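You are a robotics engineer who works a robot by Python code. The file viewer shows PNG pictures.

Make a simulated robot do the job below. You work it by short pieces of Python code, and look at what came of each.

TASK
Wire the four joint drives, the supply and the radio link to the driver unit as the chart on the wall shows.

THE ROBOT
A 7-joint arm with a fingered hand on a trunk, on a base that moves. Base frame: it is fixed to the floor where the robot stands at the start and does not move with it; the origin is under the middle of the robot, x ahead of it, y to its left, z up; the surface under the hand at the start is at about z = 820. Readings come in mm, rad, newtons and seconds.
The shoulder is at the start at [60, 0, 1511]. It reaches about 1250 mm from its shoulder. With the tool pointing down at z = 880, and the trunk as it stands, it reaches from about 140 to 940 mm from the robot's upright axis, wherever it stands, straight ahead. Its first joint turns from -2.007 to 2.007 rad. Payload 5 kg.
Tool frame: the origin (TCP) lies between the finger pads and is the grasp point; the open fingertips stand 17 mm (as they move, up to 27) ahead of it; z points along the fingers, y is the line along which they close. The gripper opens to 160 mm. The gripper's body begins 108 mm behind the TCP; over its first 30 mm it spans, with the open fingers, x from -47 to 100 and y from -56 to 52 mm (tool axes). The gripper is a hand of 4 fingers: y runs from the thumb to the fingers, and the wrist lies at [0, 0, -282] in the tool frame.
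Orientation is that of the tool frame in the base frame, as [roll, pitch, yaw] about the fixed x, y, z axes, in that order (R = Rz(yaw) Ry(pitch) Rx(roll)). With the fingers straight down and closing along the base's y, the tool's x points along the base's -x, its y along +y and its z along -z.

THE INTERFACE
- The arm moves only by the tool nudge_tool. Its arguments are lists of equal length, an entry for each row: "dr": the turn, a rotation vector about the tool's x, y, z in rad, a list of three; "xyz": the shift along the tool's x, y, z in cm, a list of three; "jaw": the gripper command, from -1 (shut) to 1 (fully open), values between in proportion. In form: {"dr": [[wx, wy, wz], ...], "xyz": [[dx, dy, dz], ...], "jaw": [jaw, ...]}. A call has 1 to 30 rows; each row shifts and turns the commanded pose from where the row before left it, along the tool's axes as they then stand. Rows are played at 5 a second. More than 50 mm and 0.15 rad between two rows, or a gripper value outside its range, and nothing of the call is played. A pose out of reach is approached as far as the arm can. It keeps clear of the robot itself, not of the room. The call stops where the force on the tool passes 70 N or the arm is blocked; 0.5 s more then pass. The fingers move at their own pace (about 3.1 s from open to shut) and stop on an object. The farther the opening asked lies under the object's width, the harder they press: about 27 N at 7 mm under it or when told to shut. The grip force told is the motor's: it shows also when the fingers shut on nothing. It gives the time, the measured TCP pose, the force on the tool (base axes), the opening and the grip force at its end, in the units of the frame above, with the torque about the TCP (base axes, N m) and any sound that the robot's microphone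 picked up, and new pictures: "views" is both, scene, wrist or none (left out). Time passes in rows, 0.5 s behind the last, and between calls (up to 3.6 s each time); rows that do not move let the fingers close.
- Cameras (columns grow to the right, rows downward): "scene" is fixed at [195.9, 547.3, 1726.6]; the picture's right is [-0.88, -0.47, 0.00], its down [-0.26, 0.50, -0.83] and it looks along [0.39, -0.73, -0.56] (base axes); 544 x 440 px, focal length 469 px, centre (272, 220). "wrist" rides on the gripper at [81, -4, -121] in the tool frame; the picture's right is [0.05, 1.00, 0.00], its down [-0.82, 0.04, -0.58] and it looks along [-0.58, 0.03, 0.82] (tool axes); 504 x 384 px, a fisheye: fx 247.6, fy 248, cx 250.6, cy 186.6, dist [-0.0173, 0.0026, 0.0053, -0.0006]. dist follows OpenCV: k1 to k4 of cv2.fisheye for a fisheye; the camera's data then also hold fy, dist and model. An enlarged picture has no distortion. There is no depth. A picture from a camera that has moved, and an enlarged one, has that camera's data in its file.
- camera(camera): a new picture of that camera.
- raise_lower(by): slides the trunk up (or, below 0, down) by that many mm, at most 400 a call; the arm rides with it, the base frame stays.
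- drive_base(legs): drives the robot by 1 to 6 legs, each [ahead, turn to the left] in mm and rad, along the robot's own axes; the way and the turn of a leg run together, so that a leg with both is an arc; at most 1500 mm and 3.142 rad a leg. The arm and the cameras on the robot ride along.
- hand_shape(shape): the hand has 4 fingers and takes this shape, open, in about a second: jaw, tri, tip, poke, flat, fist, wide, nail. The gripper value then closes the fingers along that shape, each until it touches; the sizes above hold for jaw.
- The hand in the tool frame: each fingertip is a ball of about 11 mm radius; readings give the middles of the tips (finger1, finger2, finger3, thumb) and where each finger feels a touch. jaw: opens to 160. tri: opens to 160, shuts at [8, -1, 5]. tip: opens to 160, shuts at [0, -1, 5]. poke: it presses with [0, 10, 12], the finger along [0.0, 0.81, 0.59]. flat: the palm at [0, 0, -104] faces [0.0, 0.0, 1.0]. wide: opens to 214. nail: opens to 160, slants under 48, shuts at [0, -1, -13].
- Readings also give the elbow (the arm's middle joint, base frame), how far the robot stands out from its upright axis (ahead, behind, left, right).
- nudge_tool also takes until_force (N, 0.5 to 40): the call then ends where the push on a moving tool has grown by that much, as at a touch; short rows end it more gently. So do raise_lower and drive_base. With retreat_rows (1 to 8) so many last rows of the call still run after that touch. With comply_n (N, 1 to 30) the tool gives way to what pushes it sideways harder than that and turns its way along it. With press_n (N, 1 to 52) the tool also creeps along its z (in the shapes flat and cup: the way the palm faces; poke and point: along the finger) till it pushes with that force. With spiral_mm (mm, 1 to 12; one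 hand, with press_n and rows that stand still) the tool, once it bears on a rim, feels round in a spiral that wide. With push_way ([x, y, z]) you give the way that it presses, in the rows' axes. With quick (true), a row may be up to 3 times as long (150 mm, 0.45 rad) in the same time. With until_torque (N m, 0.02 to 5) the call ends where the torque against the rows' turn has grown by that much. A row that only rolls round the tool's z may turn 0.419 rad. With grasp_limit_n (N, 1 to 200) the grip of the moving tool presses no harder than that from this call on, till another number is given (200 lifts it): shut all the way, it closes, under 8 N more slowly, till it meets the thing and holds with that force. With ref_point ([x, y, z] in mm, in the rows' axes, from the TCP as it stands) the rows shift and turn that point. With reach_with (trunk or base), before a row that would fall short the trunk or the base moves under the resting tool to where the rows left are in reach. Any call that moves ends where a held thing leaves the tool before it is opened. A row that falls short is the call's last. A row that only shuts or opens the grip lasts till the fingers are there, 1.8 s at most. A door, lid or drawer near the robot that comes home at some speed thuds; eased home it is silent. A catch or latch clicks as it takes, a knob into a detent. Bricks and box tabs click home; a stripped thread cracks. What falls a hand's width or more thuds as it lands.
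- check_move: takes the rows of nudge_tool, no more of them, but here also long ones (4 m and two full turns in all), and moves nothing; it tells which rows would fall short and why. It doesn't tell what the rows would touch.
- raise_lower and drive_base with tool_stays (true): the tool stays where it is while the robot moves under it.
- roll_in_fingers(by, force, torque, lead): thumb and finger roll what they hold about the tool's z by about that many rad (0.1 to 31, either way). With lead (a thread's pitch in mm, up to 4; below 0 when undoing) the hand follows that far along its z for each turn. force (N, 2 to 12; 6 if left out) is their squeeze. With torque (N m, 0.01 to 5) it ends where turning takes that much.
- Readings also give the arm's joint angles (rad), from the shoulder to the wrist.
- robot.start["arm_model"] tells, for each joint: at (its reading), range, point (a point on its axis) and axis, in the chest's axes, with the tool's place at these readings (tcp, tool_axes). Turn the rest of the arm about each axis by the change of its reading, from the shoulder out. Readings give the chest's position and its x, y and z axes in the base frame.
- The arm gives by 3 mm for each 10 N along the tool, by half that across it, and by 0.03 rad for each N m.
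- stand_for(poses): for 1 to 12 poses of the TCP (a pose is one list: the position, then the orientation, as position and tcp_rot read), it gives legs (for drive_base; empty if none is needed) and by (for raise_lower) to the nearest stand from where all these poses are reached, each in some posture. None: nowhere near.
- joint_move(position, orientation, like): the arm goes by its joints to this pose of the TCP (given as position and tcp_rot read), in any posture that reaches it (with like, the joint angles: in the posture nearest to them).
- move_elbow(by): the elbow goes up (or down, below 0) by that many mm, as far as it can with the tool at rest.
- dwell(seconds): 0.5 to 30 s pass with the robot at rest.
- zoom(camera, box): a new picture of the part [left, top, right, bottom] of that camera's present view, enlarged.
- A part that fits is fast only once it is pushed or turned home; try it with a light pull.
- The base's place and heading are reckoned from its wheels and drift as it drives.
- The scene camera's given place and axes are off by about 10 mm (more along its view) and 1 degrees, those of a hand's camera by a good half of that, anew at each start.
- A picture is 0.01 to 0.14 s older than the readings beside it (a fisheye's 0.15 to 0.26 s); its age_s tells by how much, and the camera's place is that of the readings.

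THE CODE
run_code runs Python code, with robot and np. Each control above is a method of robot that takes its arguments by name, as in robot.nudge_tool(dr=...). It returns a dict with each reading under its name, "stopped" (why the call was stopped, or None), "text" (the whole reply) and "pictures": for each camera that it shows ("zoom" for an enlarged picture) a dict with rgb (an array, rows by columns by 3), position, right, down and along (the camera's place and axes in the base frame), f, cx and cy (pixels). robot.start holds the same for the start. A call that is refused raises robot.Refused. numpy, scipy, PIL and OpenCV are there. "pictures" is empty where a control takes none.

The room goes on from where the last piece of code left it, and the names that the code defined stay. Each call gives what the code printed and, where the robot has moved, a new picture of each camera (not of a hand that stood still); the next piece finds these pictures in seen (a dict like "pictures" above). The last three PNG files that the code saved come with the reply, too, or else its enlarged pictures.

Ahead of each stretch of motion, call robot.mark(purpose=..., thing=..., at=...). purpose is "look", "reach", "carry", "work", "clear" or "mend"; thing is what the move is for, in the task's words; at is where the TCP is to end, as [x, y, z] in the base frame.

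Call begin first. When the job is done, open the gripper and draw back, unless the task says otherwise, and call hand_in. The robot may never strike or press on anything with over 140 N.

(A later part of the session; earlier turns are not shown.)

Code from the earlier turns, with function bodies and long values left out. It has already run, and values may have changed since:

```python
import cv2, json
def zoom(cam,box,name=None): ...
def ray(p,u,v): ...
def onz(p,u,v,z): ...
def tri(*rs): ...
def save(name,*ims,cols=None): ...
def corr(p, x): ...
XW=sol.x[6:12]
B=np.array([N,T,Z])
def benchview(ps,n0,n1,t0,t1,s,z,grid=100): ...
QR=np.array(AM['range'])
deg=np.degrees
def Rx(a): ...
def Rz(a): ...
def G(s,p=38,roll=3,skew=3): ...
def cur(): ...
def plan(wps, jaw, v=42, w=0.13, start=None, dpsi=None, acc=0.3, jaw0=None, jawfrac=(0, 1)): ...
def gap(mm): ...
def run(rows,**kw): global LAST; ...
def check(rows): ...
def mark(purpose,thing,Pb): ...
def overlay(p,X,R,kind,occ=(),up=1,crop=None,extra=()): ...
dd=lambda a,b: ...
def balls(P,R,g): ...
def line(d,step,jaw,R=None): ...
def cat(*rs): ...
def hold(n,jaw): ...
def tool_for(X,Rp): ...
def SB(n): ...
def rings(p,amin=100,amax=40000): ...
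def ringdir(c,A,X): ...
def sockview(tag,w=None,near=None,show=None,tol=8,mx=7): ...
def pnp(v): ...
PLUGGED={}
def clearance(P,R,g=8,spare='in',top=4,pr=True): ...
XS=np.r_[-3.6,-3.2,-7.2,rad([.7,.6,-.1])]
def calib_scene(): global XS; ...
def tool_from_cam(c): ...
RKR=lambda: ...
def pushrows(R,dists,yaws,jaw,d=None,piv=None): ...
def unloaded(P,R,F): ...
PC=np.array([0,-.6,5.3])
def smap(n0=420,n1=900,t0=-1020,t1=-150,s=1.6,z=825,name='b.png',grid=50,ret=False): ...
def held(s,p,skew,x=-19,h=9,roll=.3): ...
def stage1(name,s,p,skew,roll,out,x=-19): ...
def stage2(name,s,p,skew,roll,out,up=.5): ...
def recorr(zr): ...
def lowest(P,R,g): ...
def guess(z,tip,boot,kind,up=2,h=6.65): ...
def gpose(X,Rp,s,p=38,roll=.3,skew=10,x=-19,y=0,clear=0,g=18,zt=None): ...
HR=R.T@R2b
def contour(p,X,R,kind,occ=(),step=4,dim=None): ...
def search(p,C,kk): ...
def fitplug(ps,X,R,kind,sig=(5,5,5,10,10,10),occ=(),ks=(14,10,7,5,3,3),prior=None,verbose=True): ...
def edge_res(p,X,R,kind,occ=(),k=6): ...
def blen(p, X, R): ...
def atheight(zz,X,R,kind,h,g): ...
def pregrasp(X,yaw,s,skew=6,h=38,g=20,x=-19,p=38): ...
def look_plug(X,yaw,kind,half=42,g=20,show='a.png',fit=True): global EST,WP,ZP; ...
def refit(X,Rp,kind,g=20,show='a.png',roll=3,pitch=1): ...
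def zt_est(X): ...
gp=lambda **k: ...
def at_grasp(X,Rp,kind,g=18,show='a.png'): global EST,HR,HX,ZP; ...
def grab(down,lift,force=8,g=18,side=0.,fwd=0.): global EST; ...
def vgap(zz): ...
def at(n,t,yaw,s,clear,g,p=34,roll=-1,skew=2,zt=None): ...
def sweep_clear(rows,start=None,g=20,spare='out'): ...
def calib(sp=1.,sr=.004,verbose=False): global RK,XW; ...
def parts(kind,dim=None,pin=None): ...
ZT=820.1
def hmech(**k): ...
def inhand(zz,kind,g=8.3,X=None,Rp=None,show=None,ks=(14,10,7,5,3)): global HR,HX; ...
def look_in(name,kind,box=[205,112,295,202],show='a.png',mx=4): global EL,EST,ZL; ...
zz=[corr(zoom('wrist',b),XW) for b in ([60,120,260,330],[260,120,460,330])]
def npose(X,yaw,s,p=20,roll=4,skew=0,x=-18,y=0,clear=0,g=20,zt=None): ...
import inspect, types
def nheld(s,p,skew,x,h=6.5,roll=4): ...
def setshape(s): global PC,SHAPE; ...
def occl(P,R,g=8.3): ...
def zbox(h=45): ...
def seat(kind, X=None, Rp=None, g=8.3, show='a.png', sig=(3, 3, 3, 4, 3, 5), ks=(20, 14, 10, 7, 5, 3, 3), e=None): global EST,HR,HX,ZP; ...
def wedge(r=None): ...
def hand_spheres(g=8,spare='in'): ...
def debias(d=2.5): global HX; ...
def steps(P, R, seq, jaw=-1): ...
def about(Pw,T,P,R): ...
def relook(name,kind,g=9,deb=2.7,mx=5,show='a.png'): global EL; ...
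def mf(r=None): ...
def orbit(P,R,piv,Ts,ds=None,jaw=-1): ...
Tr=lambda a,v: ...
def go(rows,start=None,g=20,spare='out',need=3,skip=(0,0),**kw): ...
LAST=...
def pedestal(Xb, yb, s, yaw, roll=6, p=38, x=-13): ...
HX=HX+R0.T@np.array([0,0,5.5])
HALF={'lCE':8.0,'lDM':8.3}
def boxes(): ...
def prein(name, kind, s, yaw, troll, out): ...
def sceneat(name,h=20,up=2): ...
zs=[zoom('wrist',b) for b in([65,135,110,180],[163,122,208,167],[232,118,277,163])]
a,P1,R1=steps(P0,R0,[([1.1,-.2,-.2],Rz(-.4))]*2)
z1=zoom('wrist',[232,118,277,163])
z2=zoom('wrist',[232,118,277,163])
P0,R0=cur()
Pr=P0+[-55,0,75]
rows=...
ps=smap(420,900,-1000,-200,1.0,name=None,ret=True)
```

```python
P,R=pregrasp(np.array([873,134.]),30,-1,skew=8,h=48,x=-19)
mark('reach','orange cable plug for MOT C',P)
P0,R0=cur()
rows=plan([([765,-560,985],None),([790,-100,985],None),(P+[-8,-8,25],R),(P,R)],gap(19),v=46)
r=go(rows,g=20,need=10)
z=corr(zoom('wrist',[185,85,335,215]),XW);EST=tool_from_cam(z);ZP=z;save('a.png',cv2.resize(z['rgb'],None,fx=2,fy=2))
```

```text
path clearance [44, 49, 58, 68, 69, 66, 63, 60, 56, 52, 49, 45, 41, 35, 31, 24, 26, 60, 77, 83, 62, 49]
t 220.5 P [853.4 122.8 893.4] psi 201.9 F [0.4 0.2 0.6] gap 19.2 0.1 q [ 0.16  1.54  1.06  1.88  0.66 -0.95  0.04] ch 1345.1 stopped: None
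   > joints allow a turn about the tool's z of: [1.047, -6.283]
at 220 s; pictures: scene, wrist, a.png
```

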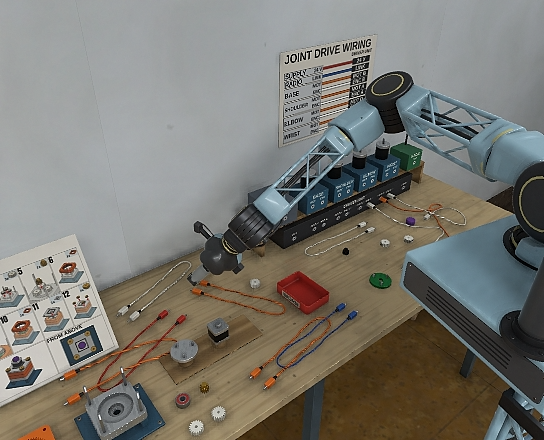

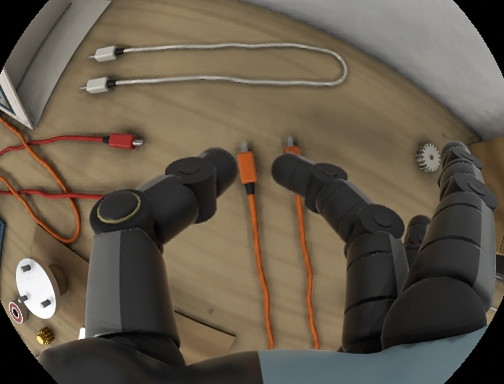

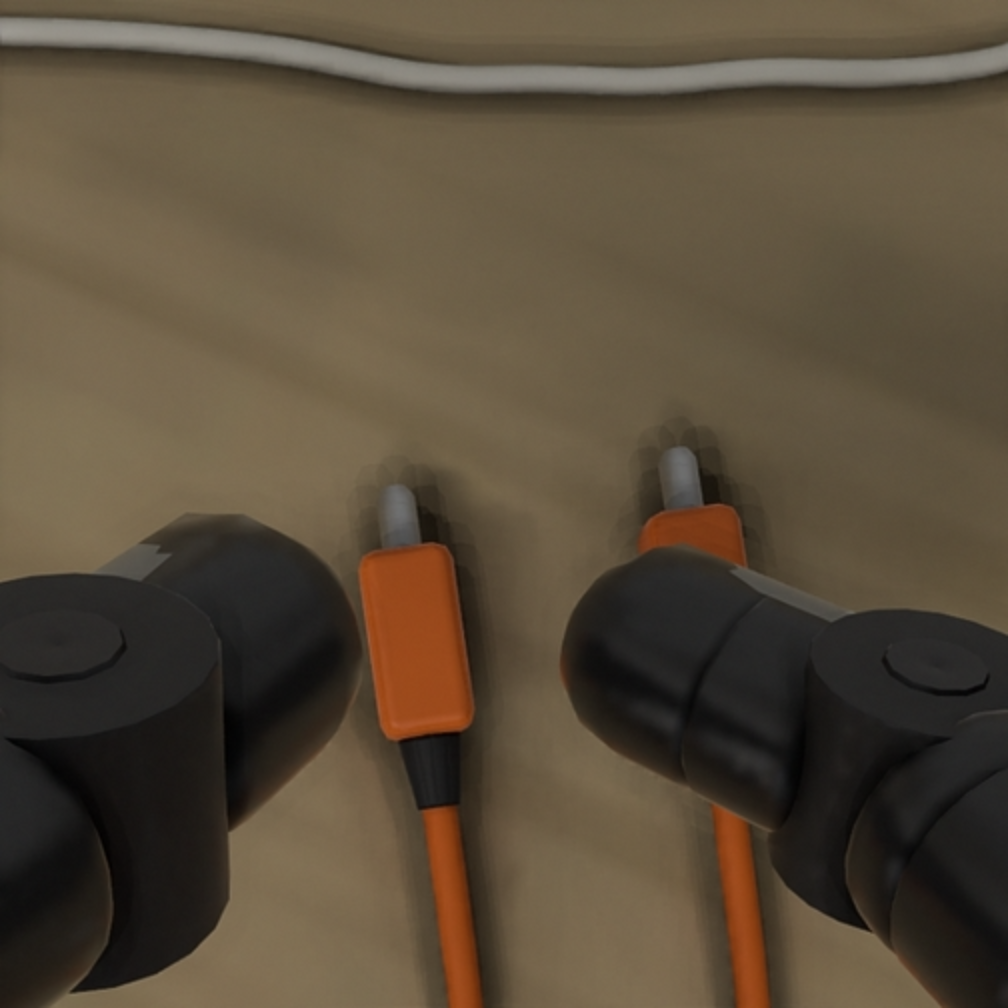

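```python
print('elbow',B@np.array(LAST['elbow']))
Xa,Ra=guess(z,(397,485),(438,808),'orange');Xa,Ra=refit(Xa,Ra,'orange',19,show=None)
Xb,Rb=guess(z,(678,447),(727,772),'orange');Xb,Rb=refit(Xb,Rb,'orange',19,show=None,roll=1)
def yawof(R): return deg(np.arctan2(R[1,0],R[0,0]))
def descend(Xa,Ra,s,kind,skew=8,x=-19.5,clear=2.5,g=18,p=38,roll=.5,y=0):
    P,R=gpose(Xa,Ra,s,p=p,roll=roll,skew=skew,x=x,y=y,clear=clear,g=g,zt=ZT);P0,R0=EST
    rows=plan([(P+[0,0,20],R),(P,R)],gap(g),start=(P0,R0),v=22)
    r=go(rows,start=EST,g=g,need=0)
    return seat(kind,Xa,Ra,g=g,sig=(4,4,1,3,2,4))
Xa[2]=Xb[2]=826.6
X,Rp=descend(Xa,Ra,-1,'orange')
```

```text
elbow [ 641.7 -343.9 1340.5]
plug [873.3 134.8 826. ] rpy [-2.7 -0.3 31.9] z by length 824.8 tool z cam/read 893.0 893.4
plug [894.1 101.1 826.8] rpy [-0.2 -0.2 30.6] z by length 836.9 tool z cam/read 893.0 893.4
path clearance [48, 36, 20, 9, 3]
t 222.0 P [855.3 123.9 842. ] psi 204.1 F [-0.7  0.3  0.5] gap 18.6 0.0 q [ 0.14  1.6   1.    1.82  0.58 -0.89  0.03] ch 1345.1 stopped: None
   > joints allow a turn about the tool's z of: [0.873, -6.283]
plug [875.3 136.3 825.2] rpy [-2.1 -1.4 32.2] | pinch in plug axes [-19.9   0.   13.8] tool y in plug axes (skew,roll) 8.2 -1.5 tilt 36.3 | tool [855.1 124.1 842.6]
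at 222 s; pictures: scene, wrist, a.png
```

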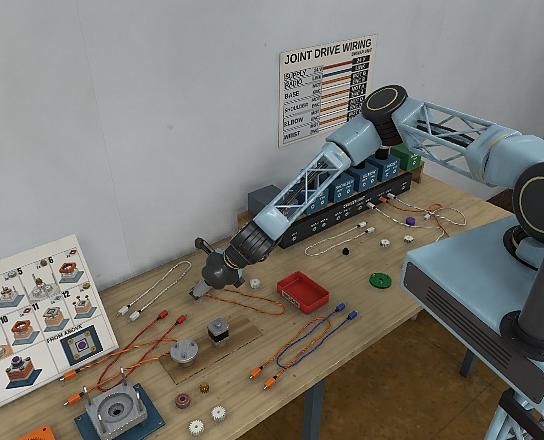

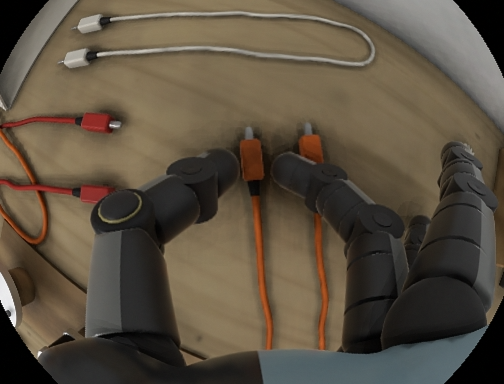

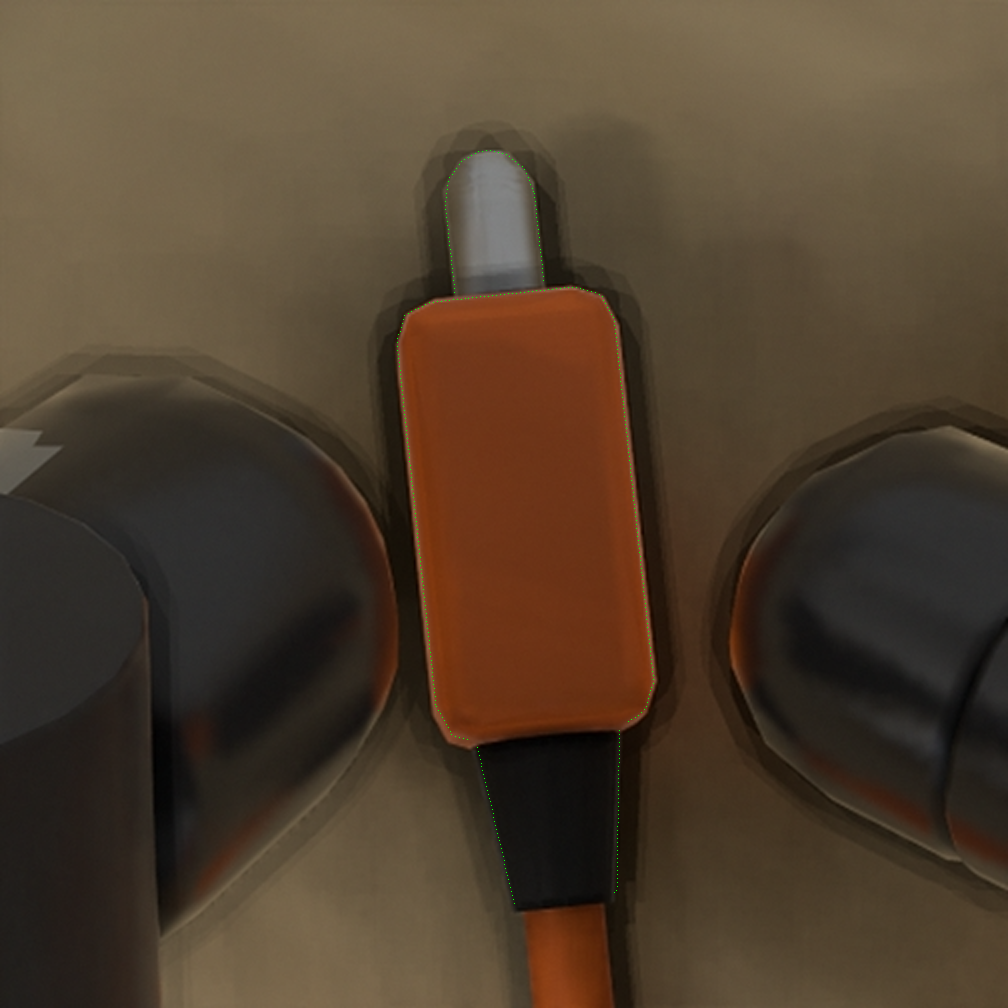

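```python
def grabhop(X,Xb,yb,s,down=4.5,side=0.,force=9,g=18,roll=5,dyaw=0,x=-13,p=38,arc=21):
    global HX
    P0,R0=EST;Rp=R0@HR;d=np.array([0,0,-down])+side*Rp[:,1]
    HX=HX-R0.T@d;pc=HR.T@(PC-HX);HX=PC-HR@np.array([pc[0],0.5*-s,9.])
    ty=deg(np.arctan2(*(-s*R0[:2,0])[::-1]))+dyaw
    Rt=Rz(ty)@G(s,p,roll,0);pin=np.r_[Xb[:2],ZT+13+6.5+9]+Rz(yb)@np.array([x,0,0]);Pp=pin-Rt@PC
    P1=P0+d;u=(Pp-P1)*[1,1,0]
    rows=cat(line(d,2.5,gap(g),R0),hold(2,-1),plan([(P1+u*.08+[0,0,15],None),(P1+u*.5+[0,0,arc+2],None),(Pp-u*.05+[0,0,5],Rt),(Pp+[0,0,1.5],Rt)],-1,start=(P1,R0),v=16,acc=.4),hold(1,-1))
    r=run(rows,grasp_limit_n=force);wedge();return r
Xb2=Xb+np.r_[(X-Xa)[:2],0]
mark('work','orange plug: seat it deeper in the pinch on its twin',np.r_[Xb2[:2]-13*Rb[:2,0],844])
r=grabhop(X,Xb2,30.8,-1)
X,Rp=seat('orange',g=9,sig=(3,3,2,5,3,6),ks=(30,20,14,10,7,5,3,3))
print('pinch - twin middle',EST[0]+EST[1]@PC-(Xb2-13*Rb[:,0]))
```

```text
t 225.3 P [882.3  93.6 854.3] psi 205.8 F [-0.2 -0.3  0. ] gap 8.2 3.7 q [ 0.14  1.54  0.98  1.8   0.63 -0.89 -0.02] ch 1345.1 stopped: None
   > touch: [-, [-2.6, 5.4, 7.2], -, [-1.4, -7.6, 7.2]]
   > joints allow a turn about the tool's z of: [1.222, -6.283]
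   wedge: f2 x -20 z 7 deg (r 8.2) | th x -11 z 16 deg (r 10.8)
plug [902.4 103.7 839.2] rpy [-7.1 -1.6 29.5] | pinch in plug axes [-18.7   0.1  10. ] tool y in plug axes (skew,roll) 5.4 -2.2 tilt 35.5 | tool [882.3  94.  852.8]
pinch - twin middle [ 0.3 -0.4 22. ]
at 225 s; pictures: scene, wrist, a.png
```

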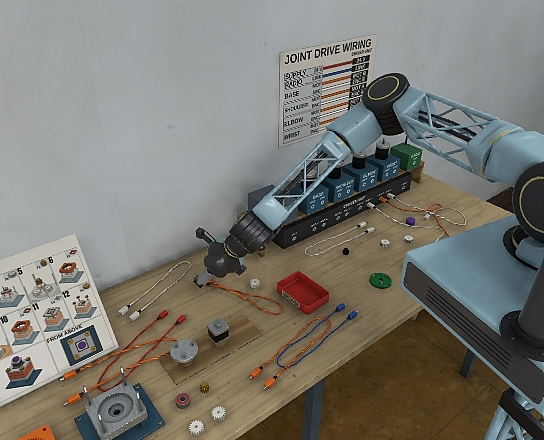

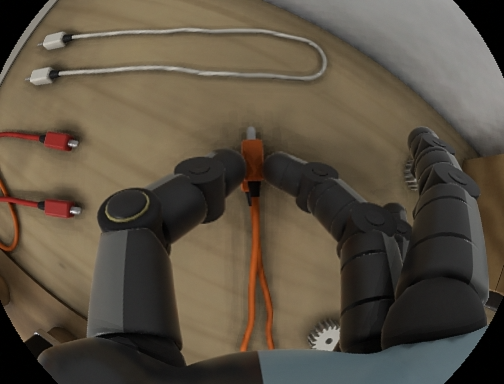

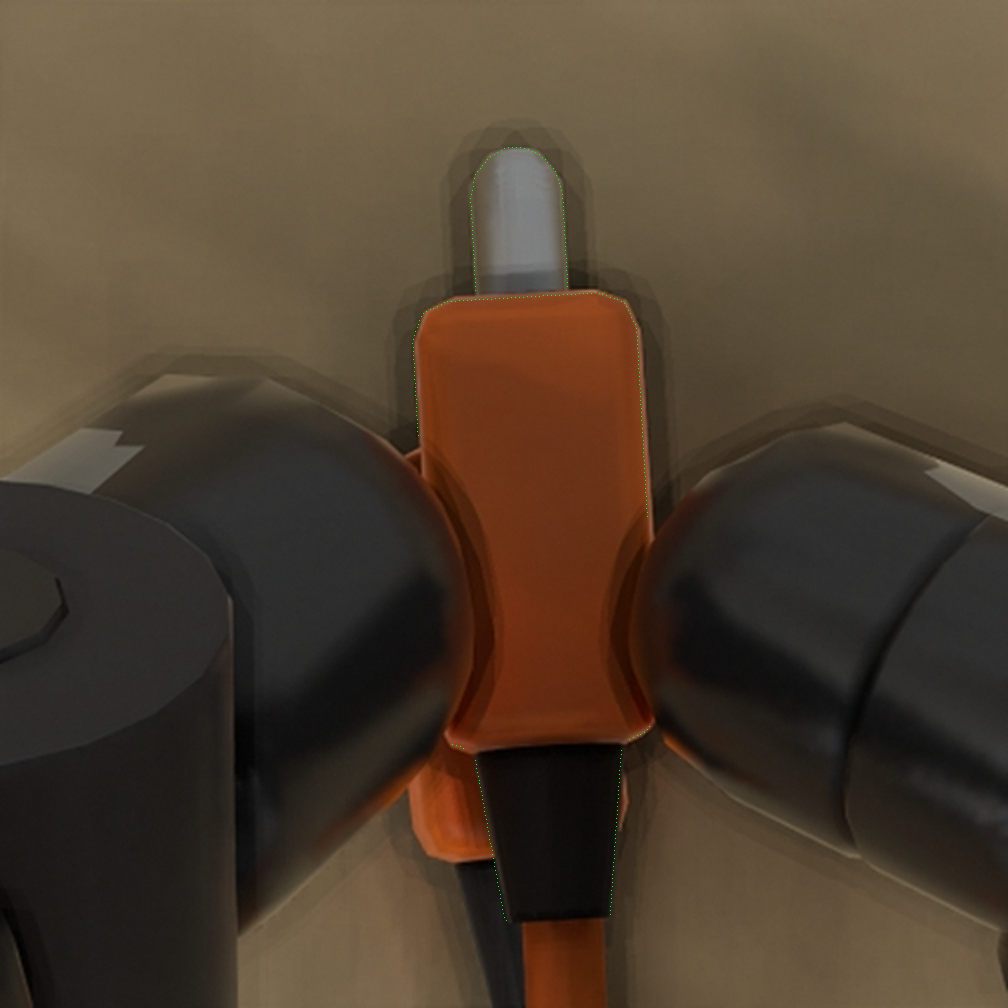

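```python
def press(kind,down=9.5,low=5,hi=22,lift=(0,0,24)):
    global HX
    P0,R0=EST
    r=run(cat(line([0,0,-down],2.5,-1,R0),hold(1,-1)),grasp_limit_n=low);wedge()
    pc=HR.T@(PC-HX);HX=PC-HR@np.array([pc[0],pc[1],.5])
    r=run(cat(hold(1,-1),line(lift,7,-1,R0)),grasp_limit_n=hi);wedge();print(r['fingertips'])
    return seat(kind,g=5,sig=(3,3,1.5,6,3,6),ks=(24,14,10,7,5,3,3))
X,Rp=press('orange')
P0,R0=EST
for Pt,Rt in(([790,30,1400],Rz(15)@G(-1,38,5,0)),([790,30,1400],Rz(15)@G(-1,55,5,0))):
    rows=plan([(Pt,Rt)],-1,start=(P0,R0),v=45);check(rows)
```

```text
t 226.7 P [881.7  94.7 845.8] psi 205.8 F [0.5 0.7 0.9] gap 7.8 3.7 q [ 0.14  1.57  0.98  1.78  0.61 -0.89 -0.03] ch 1348.5 stopped: None
   > touch: [-, [0.5, 6.4, 4.6], -, [-0.1, -7.1, 4.1]]
   > joints allow a turn about the tool's z of: [1.047, -6.283]
   wedge: f2 x 5 z 0 deg (r 5.7) | th x -5 z 9 deg (r 7.5)
t 228.1 P [882.2  92.9 868.2] psi 205.7 F [-0.6 -0.5  0.1] gap 6.6 10.1 q [ 0.15  1.53  0.99  1.81  0.65 -0.89 -0.03] ch 1348.5 stopped: None
   > touch: [-, [-0.5, 5.2, 4.4], -, [-0.3, -7.8, 4.0]]
   > joints allow a turn about the tool's z of: [1.222, -6.283]
   wedge: f2 x -9 z -15 deg (r 5.7) | th x -2 z 14 deg (r 6.2)
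[[30.1, 94.9, 3.7], [0.4, 10.6, 5.8], [-29.6, 94.3, 5.6], [-0.1, -13.8, 2.5]]
plug [901.7 103.4 863.2] rpy [-13.1  -2.2  26.3] | pinch in plug axes [-18.5   0.5   2.1] tool y in plug axes (skew,roll) 2.0 -8.2 tilt 35.5 | tool [881.8  94.5 868.6]
15 rows: every row is in reach
fingertips at the last pose, as now bent (base frame): [[742.0, -394.0, 1424.0], [733.0, -310.0, 1397.0], [696.0, -390.0, 1386.0], [736.0, -285.0, 1397.0]]
15 rows: every row is in reach
fingertips at the last pose, as now bent (base frame): [[737.0, -393.0, 1431.0], [734.0, -310.0, 1399.0], [703.0, -392.0, 1382.0], [736.0, -285.0, 1397.0]]
at 228 s; pictures: scene, wrist, a.png
```

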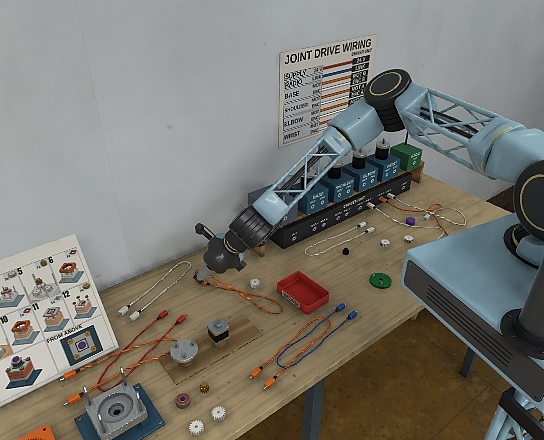

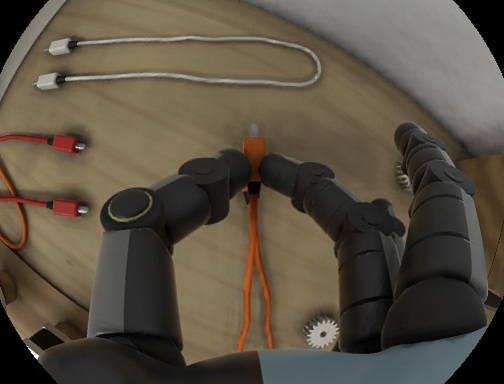

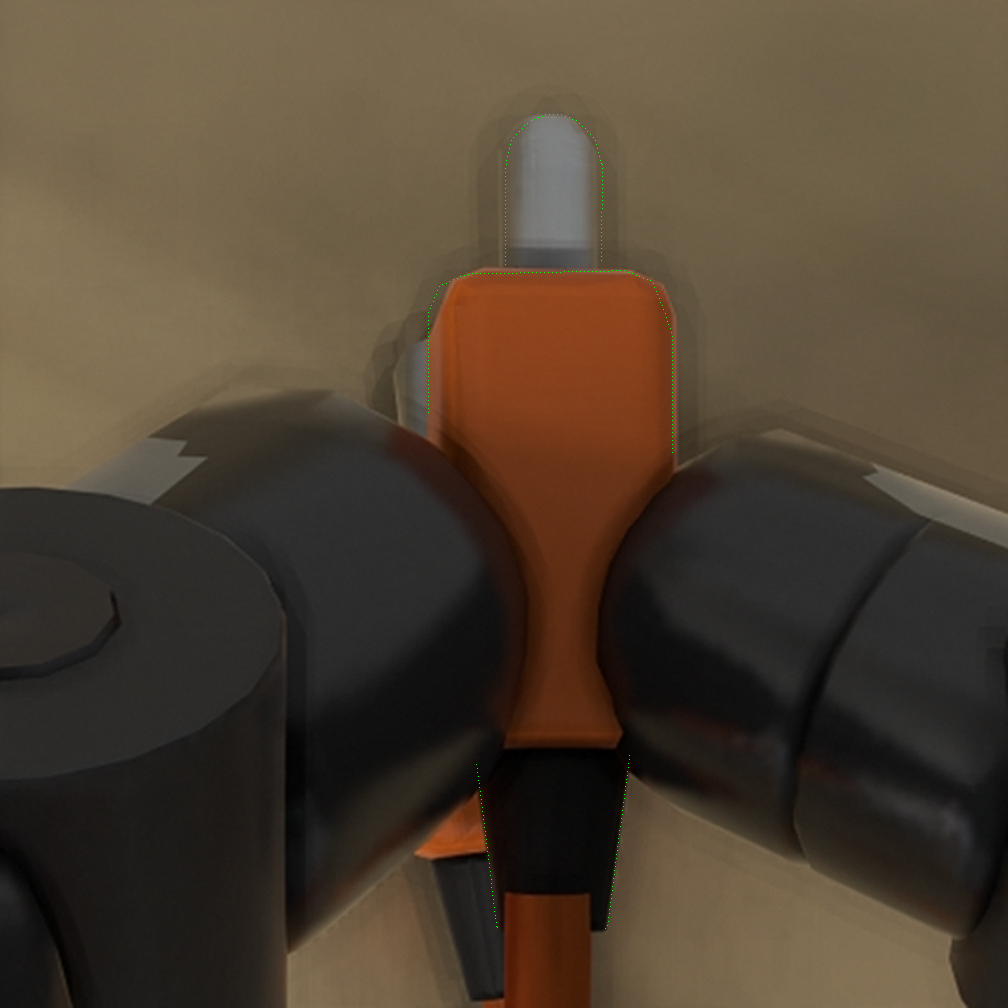

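```python
X,Rp=seat('orange',X,Rz(26.5)@Rx(0),g=5,sig=(3,3,1.5,3,3,6),show=None)
P0,R0=EST
Pt=np.array([790,35,1400.]);Rt=Rz(12)@G(-1,48,5,0)
mark('carry','orange cable to MOT C',Pt)
rows=plan([(P0+[-25,-14,90],None),([795,40,1130],None),(Pt,Rt)],-1,start=(P0,R0),v=36)
r=go(cat(rows,hold(3,-1)),start=EST,g=5,spare='in',need=10);mf();wedge()
X,Rp=seat('orange',g=5,sig=(3,3,1.5,4,5,6),ks=(24,14,10,7,5,3,3))
z=zoom('scene',[130,40,370,320]);save('b.png',cv2.resize(z['rgb'],None,fx=2,fy=2))
```

```text
plug [901.6 103.8 862.4] rpy [-0.5 -1.9 27.2] | pinch in plug axes [-18.6   0.9   2.6] tool y in plug axes (skew,roll) 2.9 4.4 tilt 35.7 | tool [881.8  94.5 868.6]
path clearance [33, 53, 83, 105, 112, 112, 117, 131, 154, 176, 179, 181, 183, 185, 187, 188, 189, 189, 189, 189, 189]
t 232.4 P [ 788.8   34.  1400.1] psi 194.7 F [-0.1  0.2 -0.3] gap 4.8 9.6 q [ 0.57  0.83  1.73  2.16  1.39 -1.12 -0.13] ch 1345.6 stopped: None
   > mean force: [-0.02, 0.1, -0.3]
   > touch: [-, [-0.6, 5.9, 5.7], -, [-0.3, -7.5, 3.4]]
   > joints allow a turn about the tool's z of: [3.491, -2.793]
   mean F (bench) [-0.1  0.1 -0.3]
   wedge: f2 x -12 z -1 deg (r 4.8) | th x -2 z 8 deg (r 6.4)
plug [ 810.3   39.7 1400. ] rpy [ -1.8 -16.2  17. ] | pinch in plug axes [-18.9   1.1   2.3] tool y in plug axes (skew,roll) 2.9 4.3 tilt 31.6 | tool [ 788.3   34.2 1400.6]
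at 236 s; pictures: scene, wrist, a.png, b.png
```

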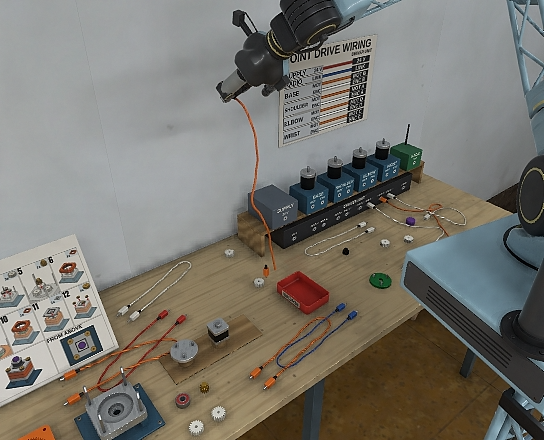

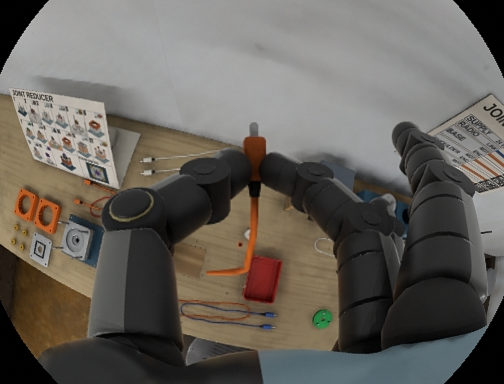

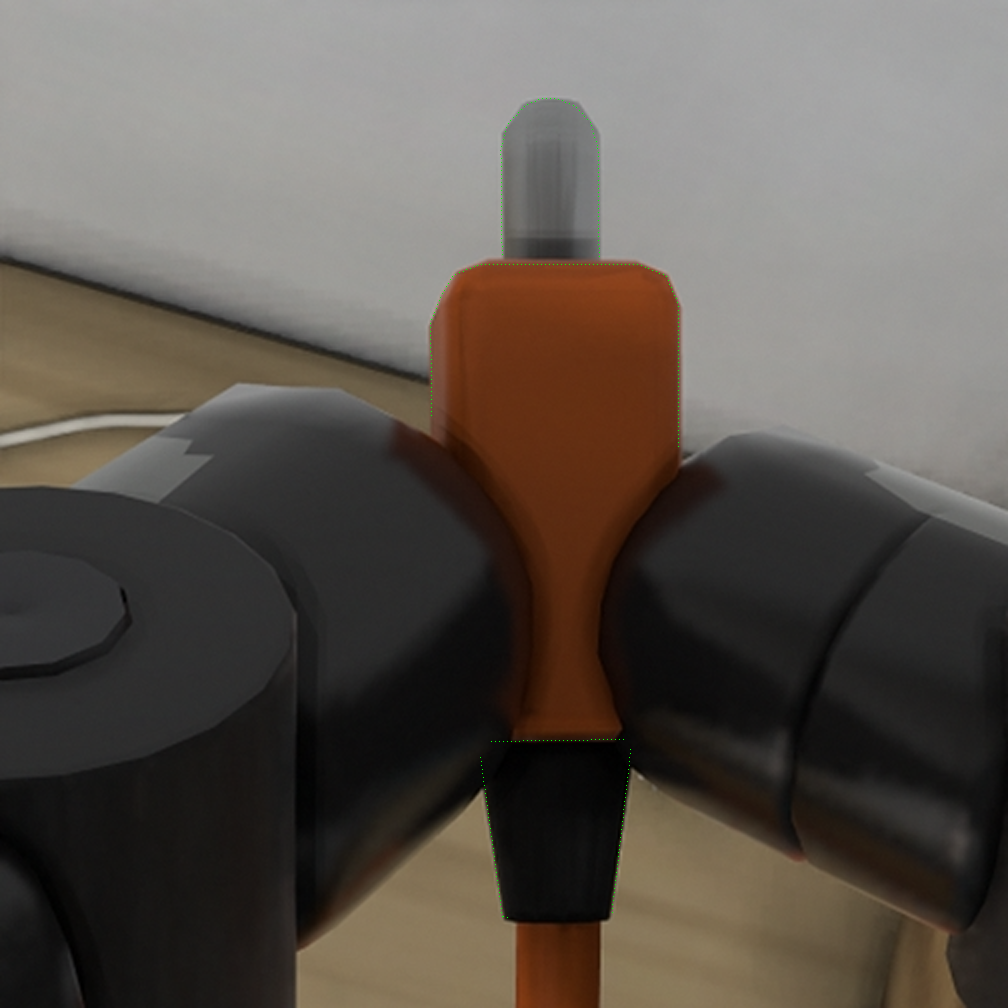

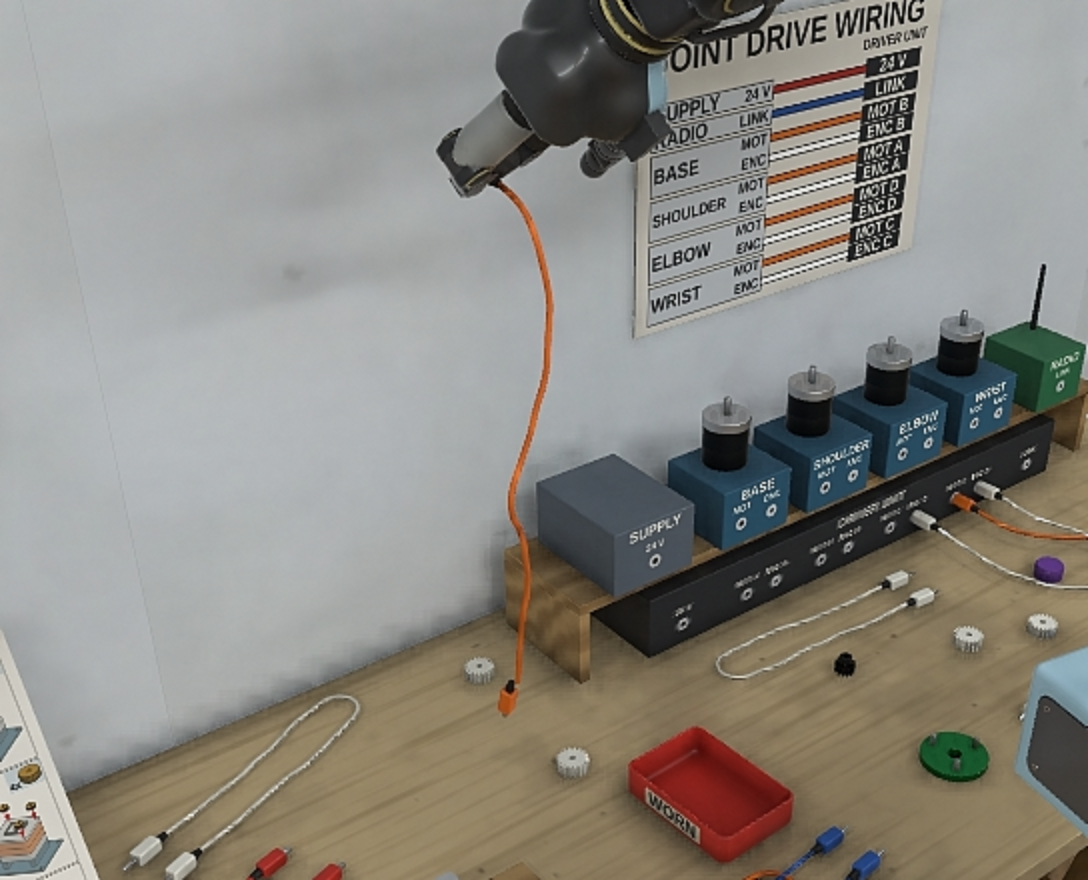

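```python
P0,R0=EST
def chk(wps,start,**k):
    rows=plan(wps,-1,start=start,**k);r=check(rows);return rows
for tl in(40,30):
  for yw in(0,-25):
    Ra_=Rz(yw)@G(-1,tl,5,0)
    Pt,Rt=prein('lCM','orange',-1,1,5,10)
    print(tl,yw);rows=chk([([700,-190,1420],None),([575,-400,1385],Ra_),([580,-530,1235],Ra_),([650,-600,1105],None),([750,-590,985],Rt),(Pt+[-25,-6,30],Rt),(Pt,Rt)],(P0,R0),v=45)
```

```text
40 0
29 rows: every row is in reach
fingertips at the last pose, as now bent (base frame): [[511.0, -936.0, 871.0], [528.0, -852.0, 848.0], [465.0, -914.0, 840.0], [539.0, -830.0, 848.0]]
40 -25
29 rows: every row is in reach
fingertips at the last pose, as now bent (base frame): [[512.0, -936.0, 871.0], [529.0, -852.0, 848.0], [466.0, -914.0, 839.0], [540.0, -830.0, 847.0]]
30 0
29 rows: every row is in reach
fingertips at the last pose, as now bent (base frame): [[511.0, -936.0, 872.0], [528.0, -852.0, 848.0], [465.0, -914.0, 840.0], [539.0, -830.0, 848.0]]
30 -25
29 rows: every row is in reach
fingertips at the last pose, as now bent (base frame): [[511.0, -936.0, 871.0], [528.0, -852.0, 848.0], [465.0, -914.0, 839.0], [539.0, -830.0, 848.0]]
at 241 s; pictures: scene, wrist
```

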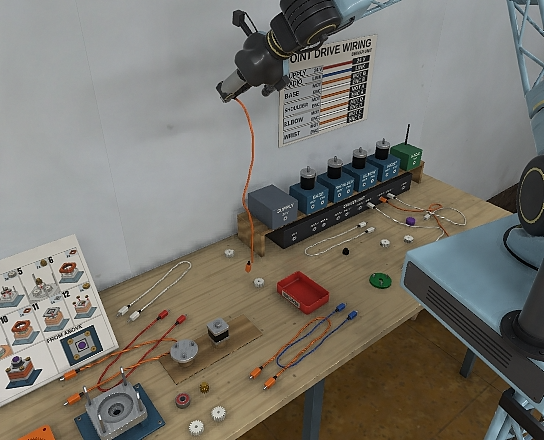

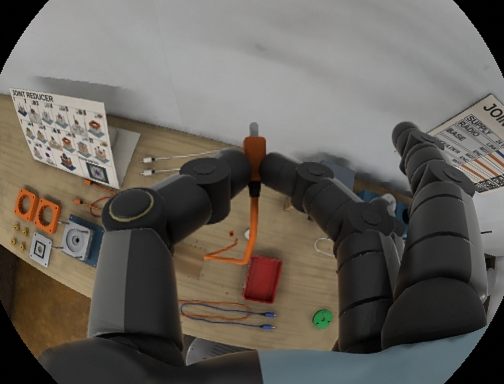

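```python
def tri2(suv,wuv):
    s=corr(seen['scene'],XS);w=corr(seen['wrist'],XW);o=tri(ray(s,*suv),ray(w,*wuv));return o
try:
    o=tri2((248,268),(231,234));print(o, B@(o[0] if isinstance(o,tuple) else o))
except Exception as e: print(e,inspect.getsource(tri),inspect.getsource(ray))
Ra_=Rz(-10)@G(-1,42,5,0)
mark('carry','orange cable to MOT C',[565,-420,1400])
rows=plan([([700,-190,1425],None),([565,-420,1400],Ra_)],-1,start=(P0,R0),v=42,acc=1/6.3)
r=go(rows,start=EST,g=5,spare='in',need=10);wedge()
```

```text
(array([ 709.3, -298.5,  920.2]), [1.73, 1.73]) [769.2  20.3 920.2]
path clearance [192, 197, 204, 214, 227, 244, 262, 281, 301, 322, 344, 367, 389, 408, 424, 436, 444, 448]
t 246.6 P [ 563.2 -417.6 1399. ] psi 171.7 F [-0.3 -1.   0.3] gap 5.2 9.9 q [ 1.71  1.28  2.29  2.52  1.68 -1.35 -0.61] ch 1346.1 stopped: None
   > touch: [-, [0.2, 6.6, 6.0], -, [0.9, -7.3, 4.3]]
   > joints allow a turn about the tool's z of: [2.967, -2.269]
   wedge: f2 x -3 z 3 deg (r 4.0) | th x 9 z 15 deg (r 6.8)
at 247 s; pictures: scene, wrist
```

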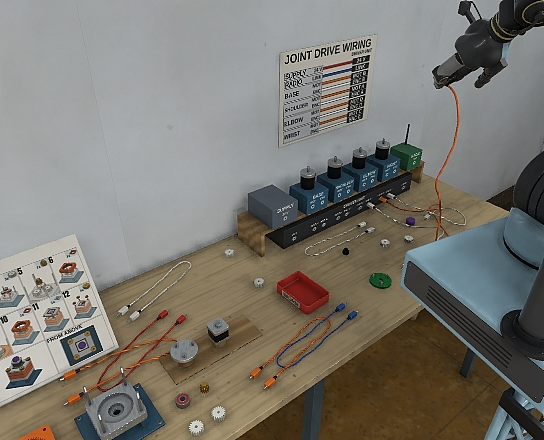

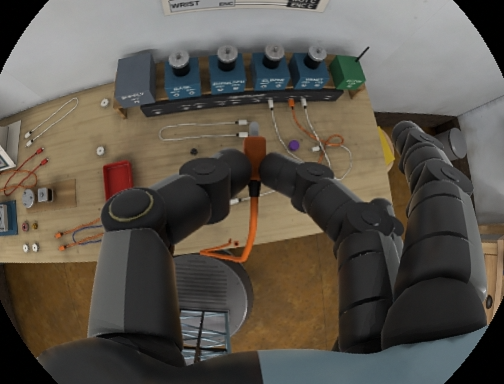

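```python
w=corr(seen['wrist'],XW);print(B@onz(w,234,243,920))
for k in range(3):
    z=corr(zoom('wrist',[190,190,290,280]),XW)
    im=z['rgb'].astype(int);print(z.get('age_s'))
    if k==0: zz=[z]
    else: zz.append(z)
save('a.png',*zz)
print('edge',B@onz(w,250,246,820))
```

```text
[ 468.6 -417.6  920. ]
0.18
0.186
0.205
edge [ 440.6 -466.   820. ]
at 252 s; pictures: a.png
```

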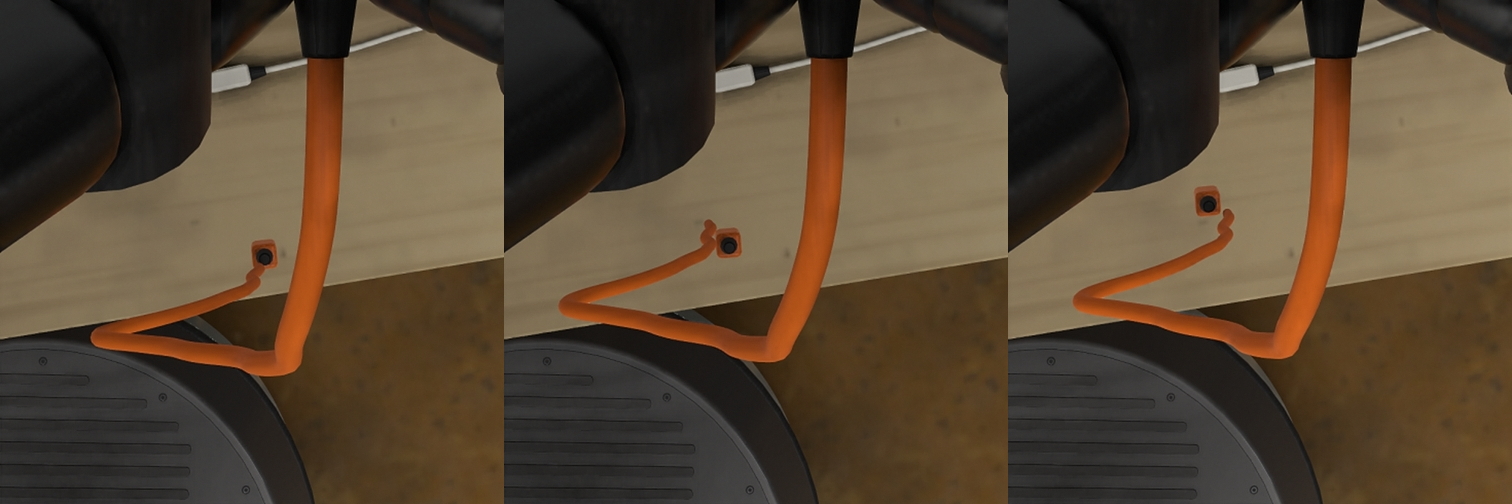

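```python
X,Rp=seat('orange',g=5,sig=(2,2,1.5,4,5,6),show=None)
P0,R0=EST
Pt,Rt=prein('lCM','orange',-1,1.5,5,13)
mark('carry','orange cable plug to MOT C',Pt)
rows=plan([([580,-425,1325],None),([580,-540,1200],Rz(-25)@G(-1,38,5,0)),([640,-612,1085],None),([745,-598,965],Rt),(Pt+[-24,-6,30],Rt),(Pt,Rt)],-1,start=(P0,R0),v=32,acc=.25)
r=go(rows,start=EST,g=5,spare='in',need=2);wedge()
X,Rp=relook('lCM','orange',g=5,deb=0)
```

```text
plug [ 586.1 -421.4 1398.7] rpy [ -2.1 -13.8  -6.4] | pinch in plug axes [-19.    1.    2.1] tool y in plug axes (skew,roll) 2.6 3.8 tilt 28.0 | tool [ 563.9 -417.9 1400.2]
path clearance [447, 433, 413, 389, 370, 356, 345, 335, 326, 314, 299, 282, 263, 242, 217, 191, 166, 135, 108, 88, 72, 56, 37, 23, 12, 6]
would fall short: row 4, 5 (row 4: joint 4 at its end (1 is at the shoulder); short by 32.0 mm and 0.052 rad; another posture of the arm reaches the last pose; with reach_with the robot looks for a place from which the rows are in reach)
fingertips at the last pose, as now bent (base frame): [[512.0, -936.0, 869.0], [528.0, -852.0, 847.0], [464.0, -913.0, 840.0], [539.0, -829.0, 847.0]]
NOT RUN
   wedge: f2 x -3 z 3 deg (r 4.0) | th x 9 z 15 deg (r 6.8)
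pnp ['lAE', 'lAM', 'lBE', 'lBM', 'lCM', 'lL', 'uBE', 'uEE', 'uEM', 'uSE', 'uSM', 'uWE', 'uWM'] cost 1.9 shift [ 1.1  0.1 -1. ] turn [0.06 0.   0.05]
plug [ 587.2 -421.3 1398. ] rpy [ -2.3 -14.1  -6.4] | pinch in plug axes [-19.   1.   2.] tool y in plug axes (skew,roll) 2.6 3.6 tilt 27.7 | tool [ 565.1 -417.8 1399.3]
tip-socket [-276.8  126.8  556. ] face gap 286.5
at 253 s; pictures: scene, wrist, a.png
```

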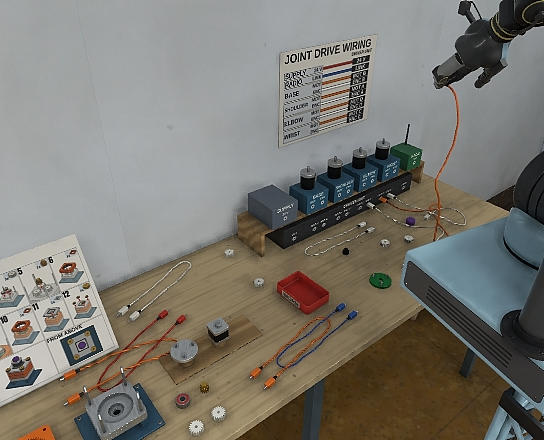

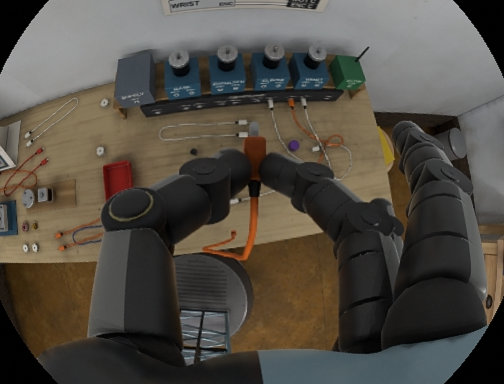

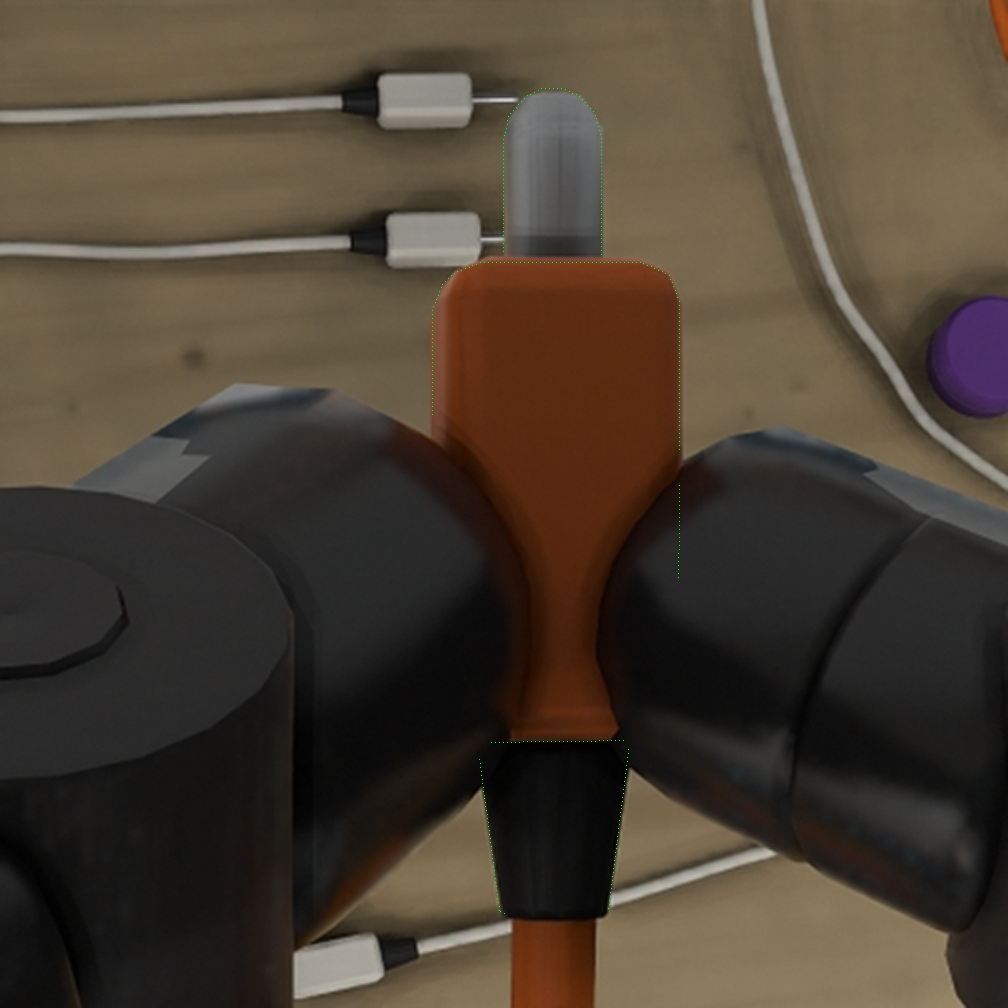

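```python
P0,R0=EST
Pt,Rt=prein('lCM','orange',-1,1.5,5,13)
rows=plan([([585,-430,1325],Rz(2)@G(-1,36,5,0)),([585,-545,1200],Rz(5)@G(-1,33,5,0)),([640,-612,1085],None),([745,-598,965],Rt),(Pt+[-24,-6,30],Rt),(Pt,Rt)],-1,start=(P0,R0),v=34,acc=.25)
r=go(rows,start=EST,g=5,spare='in',need=2,grasp_limit_n=25);wedge()
if r is not None: X,Rp=relook('lCM','orange',g=5,deb=0)
```

```text
path clearance [443, 430, 409, 384, 364, 347, 332, 319, 305, 286, 266, 245, 223, 202, 175, 146, 119, 95, 76, 60, 39, 24, 12, 5]
t 258.6 P [ 827.5 -547.1  851.7] psi 176.9 F [ 0.1 -0.  -0.1] gap 3.4 11.6 q [ 1.24  1.89  1.34  1.79  0.87 -1.05 -0.97] ch 1345.7 stopped: None
   > touch: [-, [0.1, 7.4, 5.5], -, [0.1, -6.2, 3.7]]
   > joints allow a turn about the tool's z of: [0.0, -6.109]
   wedge: f2 x 8 z 2 deg (r 3.4) | th x 5 z -2 deg (r 8.3)
pnp ['lCM', 'uEM'] cost 22.0 shift [ 0.2 -0.1  0.4] turn [-0.07  0.07 -0.  ]
plug [ 850.2 -549.3  844.5] rpy [-0.2  1.3 -1.2] | pinch in plug axes [-19.    1.5   2.3] tool y in plug axes (skew,roll) 3.2 4.6 tilt 28.9 | tool [ 828.8 -547.4  851.9]
tip-socket [-13.5  -0.4  -0.1] face gap 23.0
at 259 s; pictures: scene, wrist, a.png
```

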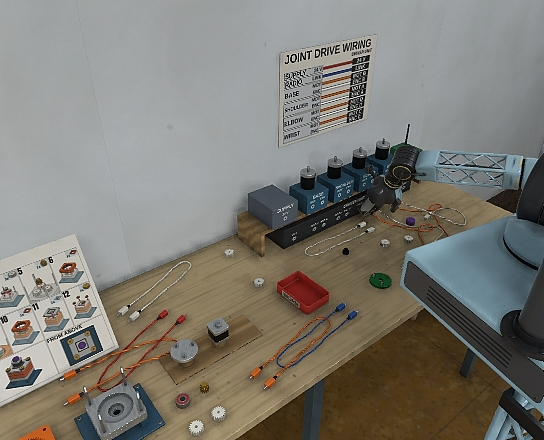

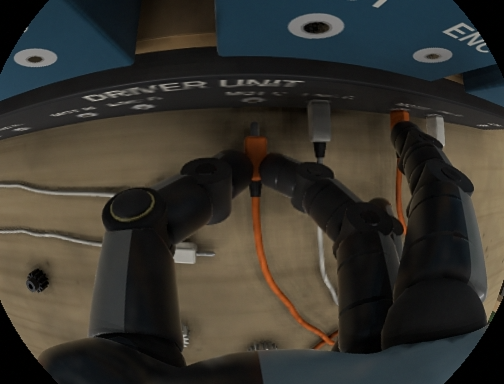

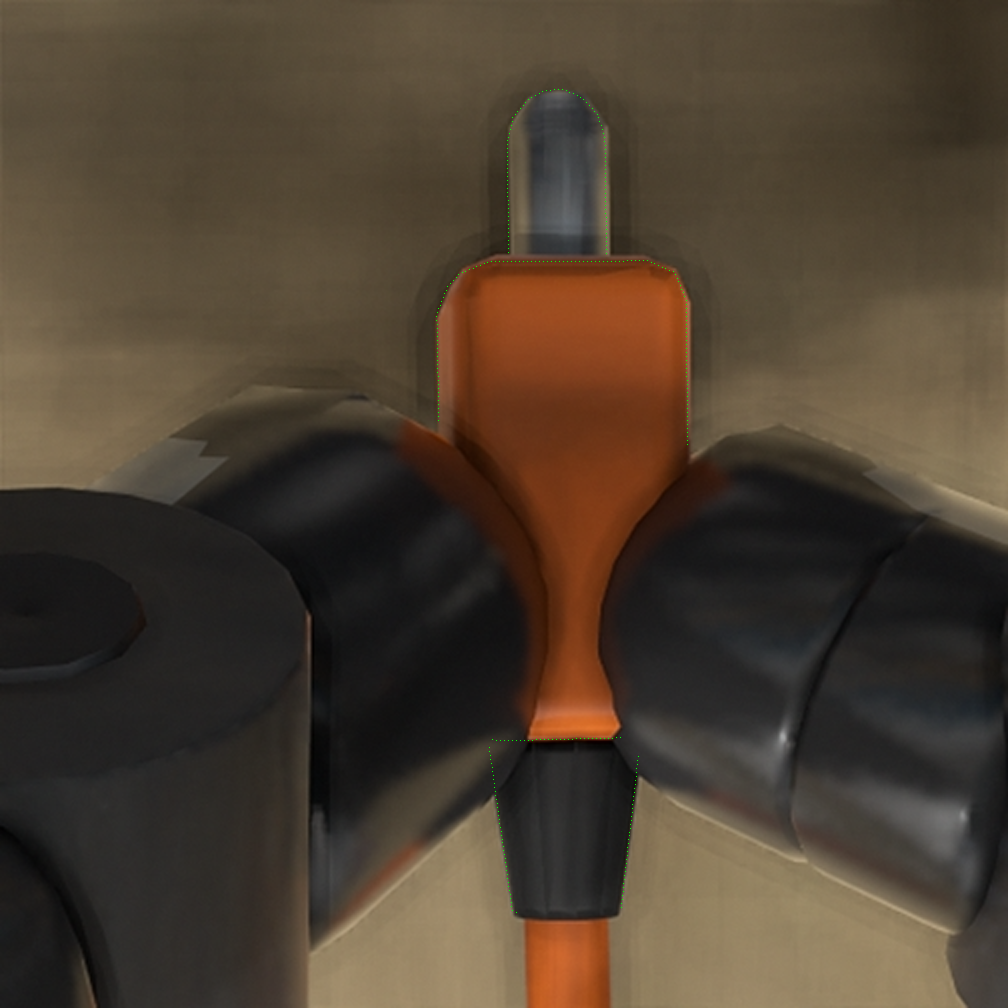

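```python
print(QR.T,B@np.array(LAST['elbow']))
z=sceneat('lCM',h=22);im=overlay(z,X,Rp,'orange',up=2,extra=[SB('lCM'),SB('lBE')]);save('a.png',im)
smap(420,900,-1000,-200,1.5)
P0,R0=EST
a,P1,R1=steps(P0,R0,[([2.3,0,0],Rz(-.6))]*10);check(a);clearance(P1,R1,4,top=6)
```

```text
[[-2.  -0.3 -2.6  0.  -2.9 -2.  -3. ]
 [ 2.   2.7  2.6  2.6  2.9  2.   3. ]] [ 268.2 -664.8 1178.6]
10 rows: every row is in reach
fingertips at the last pose, as now bent (base frame): [[523.0, -940.0, 868.0], [546.0, -860.0, 847.0], [478.0, -912.0, 840.0], [560.0, -839.0, 847.0]]
   clear: sparenail/driver -0.4, spare/driver -0.1, thnail/driver 3.0, th/driver 4.2, sparenail/PlDM 5.7, f2/PlCE 7.2
at 259 s; pictures: scene, wrist, a.png, b.png
```

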